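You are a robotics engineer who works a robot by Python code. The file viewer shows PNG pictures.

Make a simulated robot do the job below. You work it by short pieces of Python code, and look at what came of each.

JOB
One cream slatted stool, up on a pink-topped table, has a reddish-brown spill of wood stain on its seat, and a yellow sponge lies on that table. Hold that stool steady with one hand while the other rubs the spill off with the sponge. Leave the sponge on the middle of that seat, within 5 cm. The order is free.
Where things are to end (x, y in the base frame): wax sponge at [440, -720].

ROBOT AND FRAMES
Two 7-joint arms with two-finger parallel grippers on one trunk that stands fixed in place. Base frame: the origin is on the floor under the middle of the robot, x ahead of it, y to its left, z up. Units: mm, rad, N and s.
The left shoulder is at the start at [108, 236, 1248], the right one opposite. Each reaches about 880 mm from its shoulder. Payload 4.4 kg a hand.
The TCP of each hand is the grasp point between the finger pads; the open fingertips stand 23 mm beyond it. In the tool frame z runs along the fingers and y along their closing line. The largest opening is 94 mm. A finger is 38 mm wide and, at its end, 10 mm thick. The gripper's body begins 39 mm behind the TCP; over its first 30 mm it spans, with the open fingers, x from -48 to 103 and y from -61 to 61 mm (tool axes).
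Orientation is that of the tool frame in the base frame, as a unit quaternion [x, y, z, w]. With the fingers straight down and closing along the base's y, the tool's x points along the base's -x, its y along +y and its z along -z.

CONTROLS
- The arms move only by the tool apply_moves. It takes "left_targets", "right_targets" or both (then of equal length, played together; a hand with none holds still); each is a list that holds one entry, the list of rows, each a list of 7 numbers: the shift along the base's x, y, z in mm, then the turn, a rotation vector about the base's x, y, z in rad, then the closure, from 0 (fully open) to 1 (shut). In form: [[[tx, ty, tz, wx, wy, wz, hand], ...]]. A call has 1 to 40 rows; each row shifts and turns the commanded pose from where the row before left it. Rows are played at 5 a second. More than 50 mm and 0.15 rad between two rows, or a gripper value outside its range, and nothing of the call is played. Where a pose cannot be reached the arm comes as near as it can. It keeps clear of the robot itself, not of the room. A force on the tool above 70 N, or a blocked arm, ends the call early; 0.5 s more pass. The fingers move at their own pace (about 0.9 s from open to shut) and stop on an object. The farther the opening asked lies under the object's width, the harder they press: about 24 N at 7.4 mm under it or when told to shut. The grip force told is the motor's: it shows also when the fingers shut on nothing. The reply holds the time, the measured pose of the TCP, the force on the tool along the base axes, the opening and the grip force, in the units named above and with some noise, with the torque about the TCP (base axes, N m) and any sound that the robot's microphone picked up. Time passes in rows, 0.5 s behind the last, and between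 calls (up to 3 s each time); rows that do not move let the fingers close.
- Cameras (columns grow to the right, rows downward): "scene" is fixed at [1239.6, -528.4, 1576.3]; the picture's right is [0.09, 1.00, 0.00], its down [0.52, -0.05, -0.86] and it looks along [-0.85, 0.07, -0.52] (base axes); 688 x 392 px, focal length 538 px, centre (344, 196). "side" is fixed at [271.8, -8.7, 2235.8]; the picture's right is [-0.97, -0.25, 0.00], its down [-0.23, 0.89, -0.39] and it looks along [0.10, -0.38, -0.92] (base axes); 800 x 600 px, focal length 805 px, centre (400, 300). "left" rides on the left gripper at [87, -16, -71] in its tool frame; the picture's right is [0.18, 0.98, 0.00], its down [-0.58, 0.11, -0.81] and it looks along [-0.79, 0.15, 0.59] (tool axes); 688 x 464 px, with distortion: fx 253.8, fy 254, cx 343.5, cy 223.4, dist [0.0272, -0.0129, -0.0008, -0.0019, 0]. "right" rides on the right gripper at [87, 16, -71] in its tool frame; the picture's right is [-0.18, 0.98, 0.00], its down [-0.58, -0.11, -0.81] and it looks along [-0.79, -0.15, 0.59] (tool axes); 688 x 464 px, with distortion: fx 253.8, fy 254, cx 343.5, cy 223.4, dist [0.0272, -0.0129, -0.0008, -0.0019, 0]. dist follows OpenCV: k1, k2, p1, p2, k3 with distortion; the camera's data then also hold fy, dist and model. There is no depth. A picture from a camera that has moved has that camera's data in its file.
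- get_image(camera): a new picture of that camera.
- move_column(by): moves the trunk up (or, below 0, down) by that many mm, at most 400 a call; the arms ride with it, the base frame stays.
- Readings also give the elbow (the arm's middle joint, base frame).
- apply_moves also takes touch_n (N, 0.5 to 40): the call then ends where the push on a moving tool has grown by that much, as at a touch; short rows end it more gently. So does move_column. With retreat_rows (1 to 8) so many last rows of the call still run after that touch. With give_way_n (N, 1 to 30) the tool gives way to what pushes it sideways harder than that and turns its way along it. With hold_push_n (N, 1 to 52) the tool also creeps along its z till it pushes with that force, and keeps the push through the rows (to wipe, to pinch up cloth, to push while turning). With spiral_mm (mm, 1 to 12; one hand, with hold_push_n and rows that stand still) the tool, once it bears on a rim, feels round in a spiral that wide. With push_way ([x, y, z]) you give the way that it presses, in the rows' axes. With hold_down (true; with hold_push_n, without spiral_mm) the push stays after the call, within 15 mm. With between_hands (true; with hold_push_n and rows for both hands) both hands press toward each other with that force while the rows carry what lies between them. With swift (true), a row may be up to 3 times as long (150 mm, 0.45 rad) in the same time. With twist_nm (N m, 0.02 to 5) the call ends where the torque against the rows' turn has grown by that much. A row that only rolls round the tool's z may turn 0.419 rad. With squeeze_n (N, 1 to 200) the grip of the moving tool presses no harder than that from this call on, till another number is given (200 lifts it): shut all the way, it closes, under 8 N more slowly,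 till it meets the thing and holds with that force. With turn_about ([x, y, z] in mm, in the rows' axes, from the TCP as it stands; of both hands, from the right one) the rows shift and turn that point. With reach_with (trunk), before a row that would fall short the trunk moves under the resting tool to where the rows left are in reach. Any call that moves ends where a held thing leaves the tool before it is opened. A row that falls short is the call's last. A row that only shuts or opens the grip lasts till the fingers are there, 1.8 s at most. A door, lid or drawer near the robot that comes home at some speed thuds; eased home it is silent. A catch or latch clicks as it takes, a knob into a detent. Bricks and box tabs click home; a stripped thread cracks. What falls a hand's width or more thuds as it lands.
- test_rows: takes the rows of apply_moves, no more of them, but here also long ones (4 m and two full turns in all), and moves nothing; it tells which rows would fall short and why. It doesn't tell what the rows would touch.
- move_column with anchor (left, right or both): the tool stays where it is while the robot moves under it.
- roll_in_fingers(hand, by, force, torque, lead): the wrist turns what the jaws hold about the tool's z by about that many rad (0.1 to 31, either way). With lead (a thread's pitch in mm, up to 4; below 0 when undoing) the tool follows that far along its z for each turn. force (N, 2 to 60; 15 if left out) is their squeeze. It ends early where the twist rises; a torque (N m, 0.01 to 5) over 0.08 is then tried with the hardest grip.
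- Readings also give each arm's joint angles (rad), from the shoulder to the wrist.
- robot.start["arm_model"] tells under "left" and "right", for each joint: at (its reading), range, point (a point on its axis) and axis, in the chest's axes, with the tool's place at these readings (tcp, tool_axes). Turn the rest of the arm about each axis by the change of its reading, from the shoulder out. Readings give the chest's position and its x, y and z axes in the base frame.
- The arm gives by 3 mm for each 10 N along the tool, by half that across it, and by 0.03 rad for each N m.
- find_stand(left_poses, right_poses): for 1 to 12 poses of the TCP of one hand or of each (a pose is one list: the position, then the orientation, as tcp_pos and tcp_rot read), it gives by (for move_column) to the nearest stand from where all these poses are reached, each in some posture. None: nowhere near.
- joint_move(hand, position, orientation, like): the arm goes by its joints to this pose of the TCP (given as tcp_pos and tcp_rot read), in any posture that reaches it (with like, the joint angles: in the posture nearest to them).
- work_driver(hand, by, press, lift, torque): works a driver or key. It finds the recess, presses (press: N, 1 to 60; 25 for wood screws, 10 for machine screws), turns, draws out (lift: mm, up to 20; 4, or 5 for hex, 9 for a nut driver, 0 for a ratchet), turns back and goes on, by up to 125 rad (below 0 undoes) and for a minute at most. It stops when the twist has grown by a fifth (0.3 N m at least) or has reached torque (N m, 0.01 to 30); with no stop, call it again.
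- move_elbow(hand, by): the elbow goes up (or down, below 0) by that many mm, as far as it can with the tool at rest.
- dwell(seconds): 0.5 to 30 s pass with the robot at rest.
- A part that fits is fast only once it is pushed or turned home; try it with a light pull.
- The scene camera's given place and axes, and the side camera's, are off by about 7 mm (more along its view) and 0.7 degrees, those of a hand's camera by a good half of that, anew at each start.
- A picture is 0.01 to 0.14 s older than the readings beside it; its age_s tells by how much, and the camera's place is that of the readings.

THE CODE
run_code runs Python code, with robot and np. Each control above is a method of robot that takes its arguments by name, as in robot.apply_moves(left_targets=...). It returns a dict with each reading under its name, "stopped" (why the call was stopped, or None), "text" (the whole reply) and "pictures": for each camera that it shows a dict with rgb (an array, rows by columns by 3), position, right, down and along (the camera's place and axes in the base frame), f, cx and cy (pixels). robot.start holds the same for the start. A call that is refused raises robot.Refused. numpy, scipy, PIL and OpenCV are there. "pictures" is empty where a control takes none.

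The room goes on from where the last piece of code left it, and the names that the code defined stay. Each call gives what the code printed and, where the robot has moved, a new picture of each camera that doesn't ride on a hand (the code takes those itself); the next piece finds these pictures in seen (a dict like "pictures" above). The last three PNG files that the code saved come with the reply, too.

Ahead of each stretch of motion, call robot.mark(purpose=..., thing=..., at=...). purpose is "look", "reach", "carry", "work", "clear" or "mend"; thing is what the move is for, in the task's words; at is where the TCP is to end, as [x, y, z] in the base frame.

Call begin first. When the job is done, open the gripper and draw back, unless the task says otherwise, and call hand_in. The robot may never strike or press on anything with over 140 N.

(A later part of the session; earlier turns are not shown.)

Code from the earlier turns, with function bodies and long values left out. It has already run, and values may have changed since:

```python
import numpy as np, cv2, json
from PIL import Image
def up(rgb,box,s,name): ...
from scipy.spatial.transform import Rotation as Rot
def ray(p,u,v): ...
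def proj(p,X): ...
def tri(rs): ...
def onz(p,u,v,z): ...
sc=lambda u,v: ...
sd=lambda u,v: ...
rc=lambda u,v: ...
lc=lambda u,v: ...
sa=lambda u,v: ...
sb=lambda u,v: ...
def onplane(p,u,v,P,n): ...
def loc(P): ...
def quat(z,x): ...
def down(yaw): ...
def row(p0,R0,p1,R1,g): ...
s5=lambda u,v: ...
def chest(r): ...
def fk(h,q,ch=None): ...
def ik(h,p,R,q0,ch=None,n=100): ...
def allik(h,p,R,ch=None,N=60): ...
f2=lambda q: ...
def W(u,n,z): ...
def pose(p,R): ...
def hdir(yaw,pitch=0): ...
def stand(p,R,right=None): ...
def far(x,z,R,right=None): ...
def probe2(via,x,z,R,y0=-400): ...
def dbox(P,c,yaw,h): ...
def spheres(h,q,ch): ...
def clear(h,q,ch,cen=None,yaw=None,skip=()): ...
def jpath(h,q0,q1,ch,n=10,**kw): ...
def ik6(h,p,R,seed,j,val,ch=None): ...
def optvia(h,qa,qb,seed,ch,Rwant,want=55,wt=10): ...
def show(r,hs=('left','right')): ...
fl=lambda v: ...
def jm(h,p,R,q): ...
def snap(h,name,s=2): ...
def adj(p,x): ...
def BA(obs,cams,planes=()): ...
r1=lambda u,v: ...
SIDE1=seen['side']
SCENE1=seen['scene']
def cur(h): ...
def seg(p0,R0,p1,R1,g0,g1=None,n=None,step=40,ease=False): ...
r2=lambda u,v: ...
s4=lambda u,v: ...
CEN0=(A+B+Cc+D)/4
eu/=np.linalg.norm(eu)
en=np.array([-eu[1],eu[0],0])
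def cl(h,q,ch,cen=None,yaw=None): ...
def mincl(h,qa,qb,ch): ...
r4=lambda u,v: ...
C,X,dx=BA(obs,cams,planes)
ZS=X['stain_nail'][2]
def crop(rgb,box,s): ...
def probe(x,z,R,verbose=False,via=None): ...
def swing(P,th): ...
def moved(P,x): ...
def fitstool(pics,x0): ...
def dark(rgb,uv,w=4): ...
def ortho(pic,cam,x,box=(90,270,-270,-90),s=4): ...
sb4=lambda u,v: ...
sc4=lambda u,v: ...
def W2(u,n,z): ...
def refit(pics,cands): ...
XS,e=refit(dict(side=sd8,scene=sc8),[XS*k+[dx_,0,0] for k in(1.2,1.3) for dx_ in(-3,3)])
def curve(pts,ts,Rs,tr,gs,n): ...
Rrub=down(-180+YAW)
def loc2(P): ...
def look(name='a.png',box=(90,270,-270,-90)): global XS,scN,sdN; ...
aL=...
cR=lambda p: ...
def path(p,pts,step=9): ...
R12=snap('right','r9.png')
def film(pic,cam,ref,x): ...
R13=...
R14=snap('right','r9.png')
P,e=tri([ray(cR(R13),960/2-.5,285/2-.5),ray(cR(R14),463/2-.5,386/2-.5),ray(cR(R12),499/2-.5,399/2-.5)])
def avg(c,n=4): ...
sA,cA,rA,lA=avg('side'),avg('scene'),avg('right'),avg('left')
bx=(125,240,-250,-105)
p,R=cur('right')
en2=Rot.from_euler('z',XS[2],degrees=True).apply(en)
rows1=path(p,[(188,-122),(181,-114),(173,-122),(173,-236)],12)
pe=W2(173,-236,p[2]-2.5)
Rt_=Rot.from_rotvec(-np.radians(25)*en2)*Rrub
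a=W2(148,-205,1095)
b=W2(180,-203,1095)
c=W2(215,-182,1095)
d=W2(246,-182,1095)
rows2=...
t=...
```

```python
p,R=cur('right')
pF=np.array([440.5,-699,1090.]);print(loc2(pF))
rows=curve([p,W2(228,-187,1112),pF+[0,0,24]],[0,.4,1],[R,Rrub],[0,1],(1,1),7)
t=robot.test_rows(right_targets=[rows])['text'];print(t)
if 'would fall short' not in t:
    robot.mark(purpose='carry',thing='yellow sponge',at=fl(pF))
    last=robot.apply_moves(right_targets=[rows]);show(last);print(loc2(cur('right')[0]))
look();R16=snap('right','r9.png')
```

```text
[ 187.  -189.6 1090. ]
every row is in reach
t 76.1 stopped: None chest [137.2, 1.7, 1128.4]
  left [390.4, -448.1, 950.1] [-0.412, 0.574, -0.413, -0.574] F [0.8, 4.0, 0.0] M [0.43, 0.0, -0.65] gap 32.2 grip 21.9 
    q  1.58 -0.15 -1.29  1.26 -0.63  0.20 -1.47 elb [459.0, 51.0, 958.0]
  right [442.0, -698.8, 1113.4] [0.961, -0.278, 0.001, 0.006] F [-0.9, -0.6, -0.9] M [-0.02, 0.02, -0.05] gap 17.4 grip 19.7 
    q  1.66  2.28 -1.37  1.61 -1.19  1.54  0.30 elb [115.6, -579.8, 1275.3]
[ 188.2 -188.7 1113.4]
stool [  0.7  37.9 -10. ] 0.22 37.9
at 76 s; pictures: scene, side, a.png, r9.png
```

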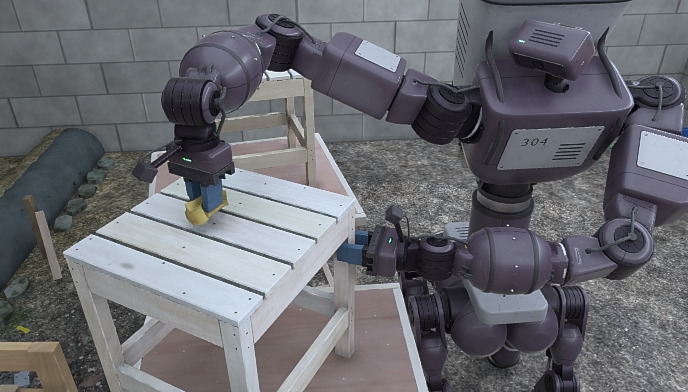

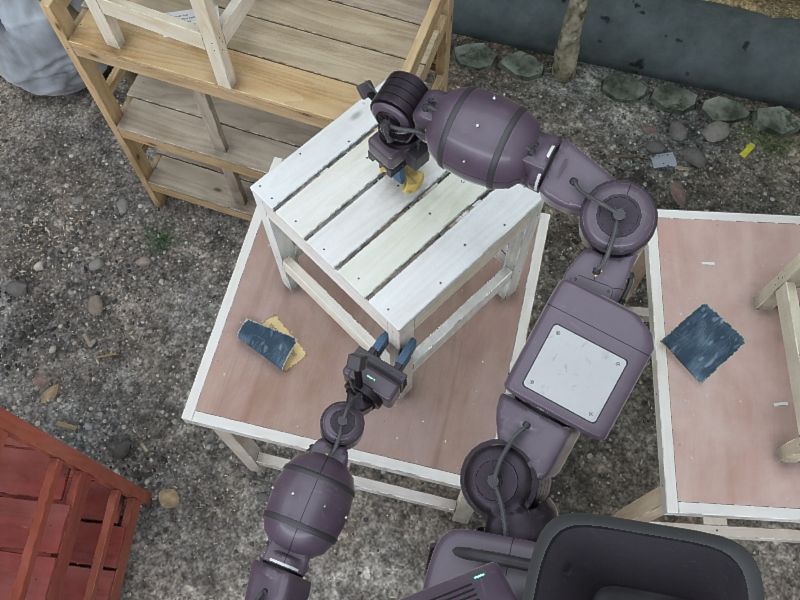

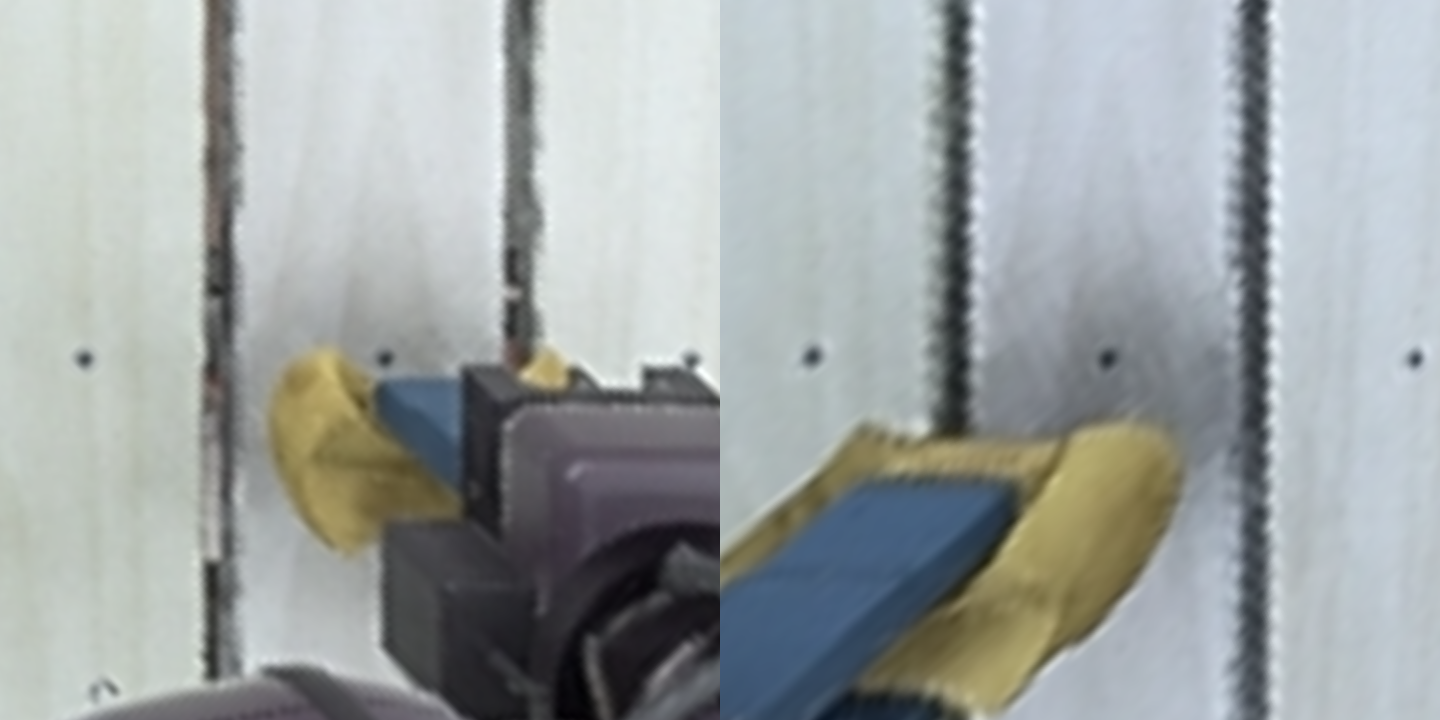

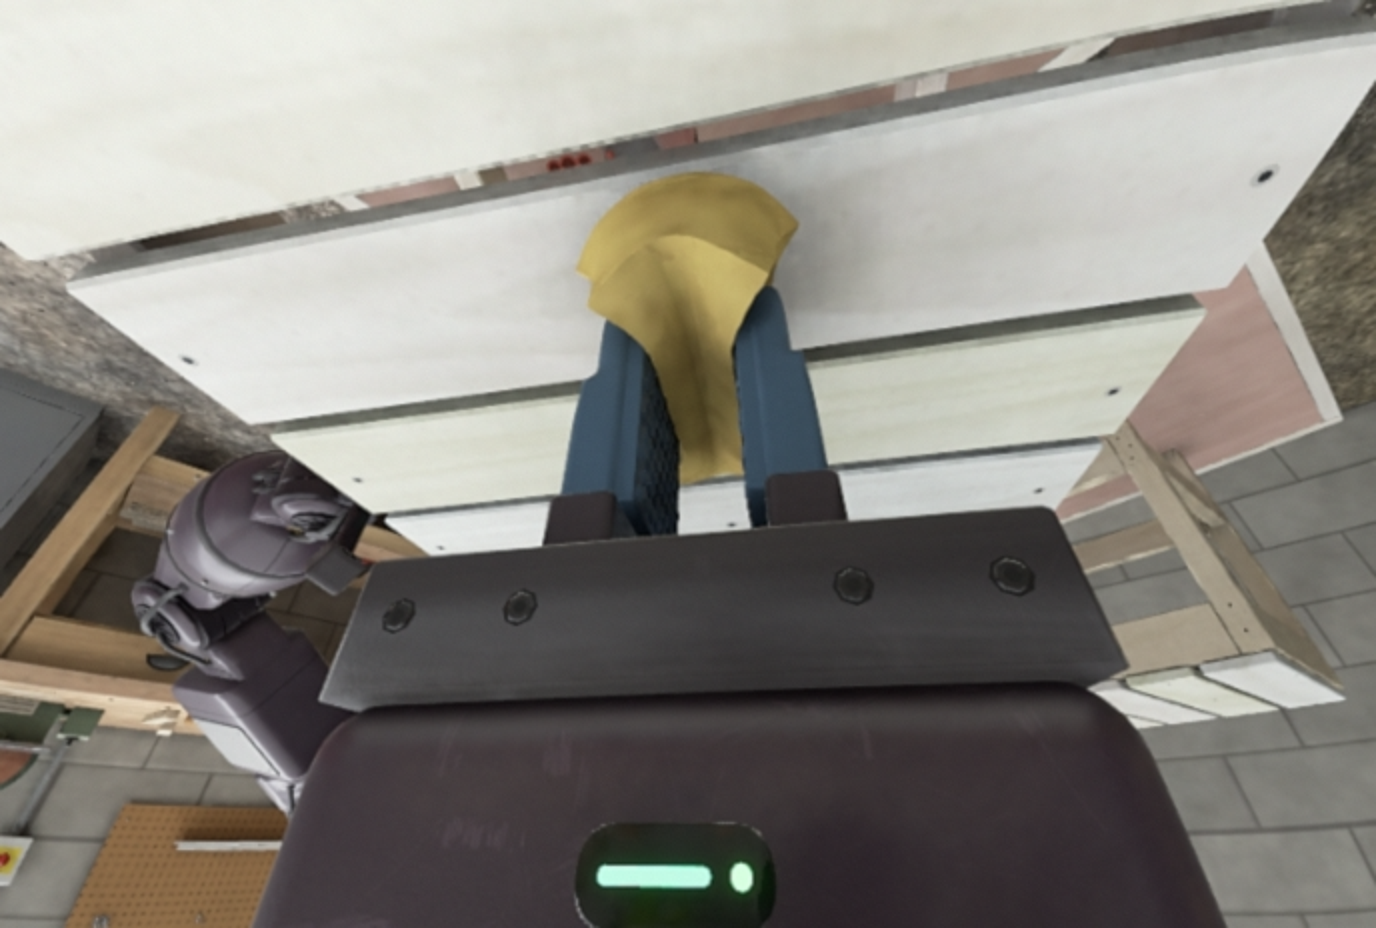

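```python
p,R=cur('right')
last=robot.apply_moves(right_targets=[seg(p,R,pF,Rrub,1,n=4,ease=True)]);show(last,['right'])
pL,RL=cur('left');p,R=cur('right')
pRe=p+[-15,45,150];pLe=pL-aL*130
rowsR=[[0,0,0,0,0,0,g] for g in(.75,.6,.45,.25,0,0)]+curve([p,p+[0,0,55],pRe],[0,.42,1],[R,R],[0,1],(0,0),8)
rowsL=[[0,0,0,0,0,0,g] for g in(1,1,.62,.4,.15,0)]+seg(pL,RL,pLe,RL,0,n=8,ease=True)
t=robot.test_rows(left_targets=[rowsL],right_targets=[rowsR])['text'];print(t)
if 'would fall short' not in t and not last['stopped']:
    robot.mark(purpose='clear',thing='yellow sponge and stool',at=fl(pRe))
    last=robot.apply_moves(left_targets=[rowsL],right_targets=[rowsR]);show(last);print(last['text'][-250:])
look();R17=snap('right','r9.png')
def yellow(pic,cam,z):
    h=cv2.cvtColor(pic['rgb'],cv2.COLOR_RGB2HSV);m=(h[...,0]>18)&(h[...,0]<38)&(h[...,1]>70)
    u,v=proj(cam,pF-[0,0,15])[0];vv,uu=np.nonzero(m);k=np.hypot(uu-u,vv-v)<50
    return onz(cam,uu[k].mean()+.5,vv[k].mean()+.5,z)
for pic,c in((sdN,'side'),(scN,'scene')):
    P=yellow(pic,C[c],ZS+14);print(c,P,'to middle',np.linalg.norm((P-moved(CEN0,XS))[:2]),'to goal',np.linalg.norm(P[:2]-[440,-720]))
```

```text
t 77.2 stopped: None chest [137.0, 2.0, 1128.6]
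  right [441.0, -698.0, 1093.1] [0.96, -0.279, 0.002, 0.0] F [0.0, -0.2, 4.1] M [0.0, 0.02, -0.02] gap 17.6 grip 19.9 
    q  1.64  2.28 -1.42  1.63 -1.18  1.47  0.30 elb [115.6, -579.8, 1275.3]
every row is in reach
t 83.5 stopped: None chest [134.8, -0.5, 1129.3]
  left [431.8, -325.5, 949.6] [0.416, -0.571, 0.417, 0.572] F [0.3, 0.5, -0.5] M [-0.01, 0.0, 0.02] gap 93.9 grip 0.0 
    q  1.53  0.20 -1.32  1.64 -0.63  0.15 -1.42 elb [509.0, 171.1, 954.7]
  right [424.1, -654.2, 1240.3] [0.961, -0.277, 0.0, -0.002] F [0.1, -0.1, 1.1] M [0.0, 0.01, 0.0] gap 94.1 grip 0.0 
    q  1.64  2.30 -1.02  1.58 -1.14  1.87  0.40 elb [110.0, -573.2, 1288.5]
's z of: [2.094, -6.109]
right joints allow a turn about the tool's z of: [2.793, -3.316]
trunk travel left (down, up): [-136.0, 252.0]
chest position: [134.8, -0.5, 1129.3]
chest axes: [[0.9138, 0.0, -0.4062], [0.0, 1.0, 0.0], [0.4062, 0.0, 0.9138]]
stool [  1.  38. -10.] 0.21 38.0
side [ 433.8 -696.4 1071.6] to middle 18.059133431859966 to goal 24.361804849326166
scene [ 442.9 -697.6 1071.6] to middle 16.884266523489508 to goal 22.583039250142058
at 84 s; pictures: scene, side, a.png, r9.png
```

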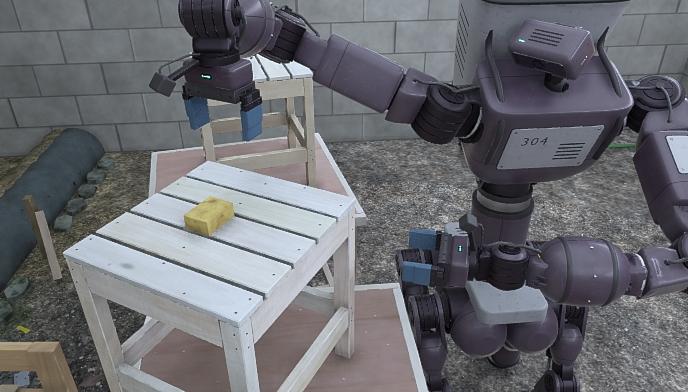

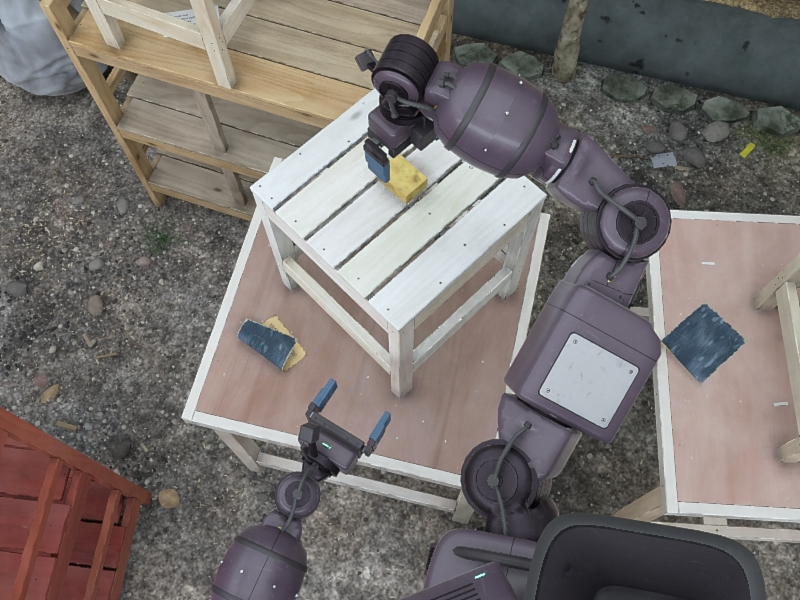

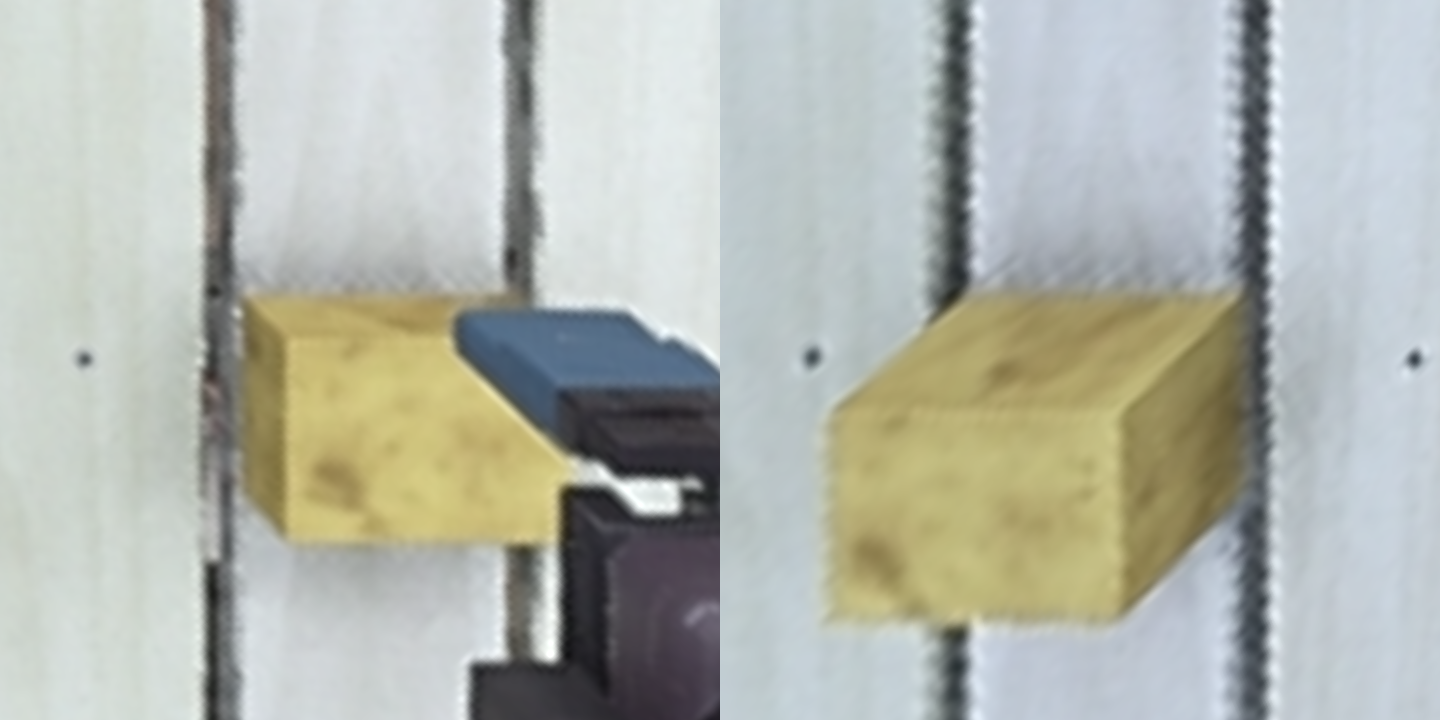

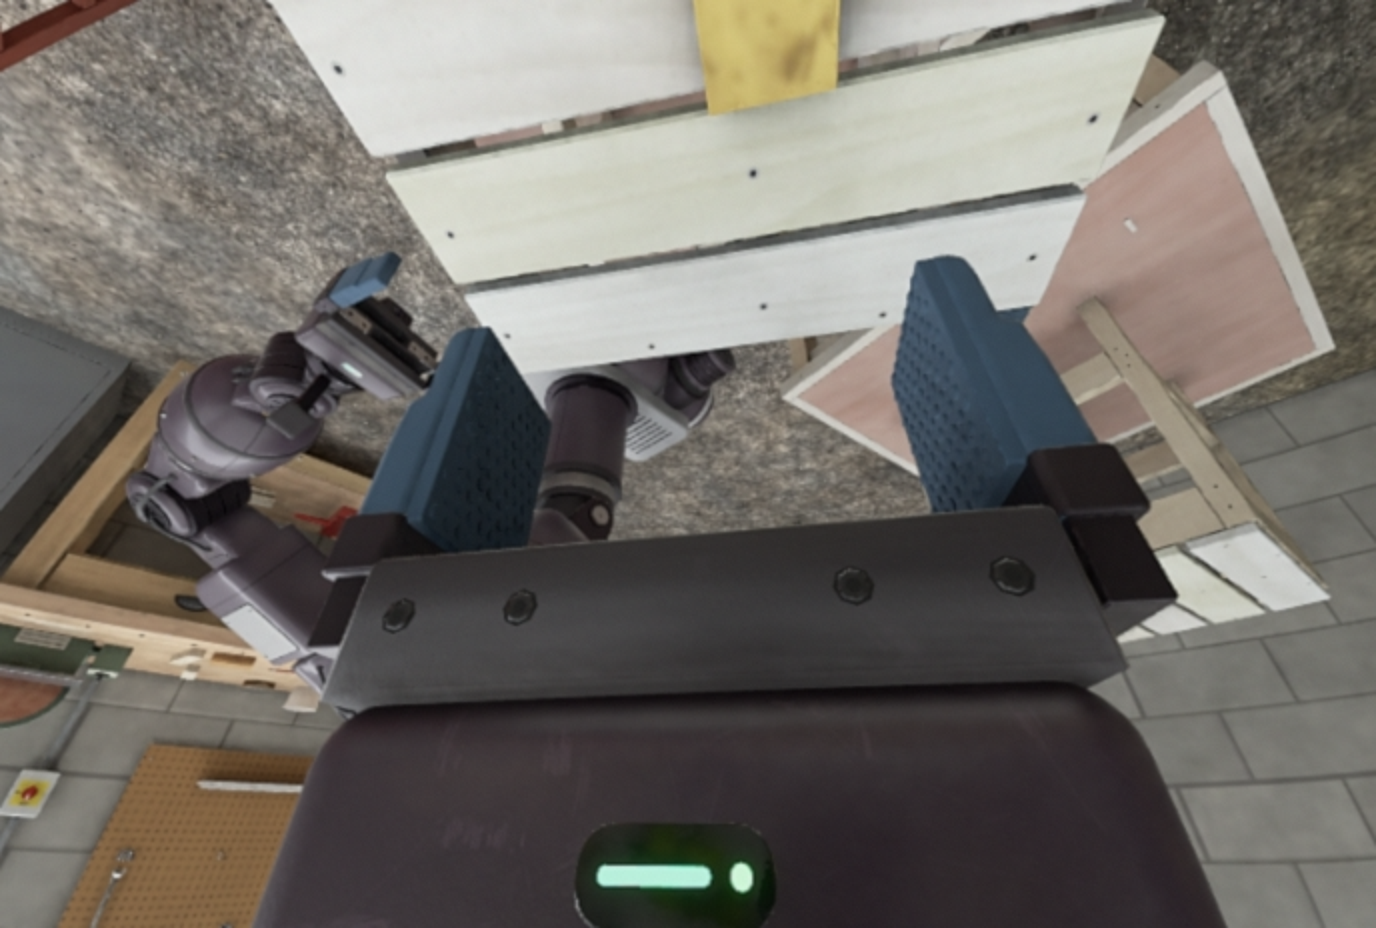

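Request:
hand_in()

```text
Handed in.
```

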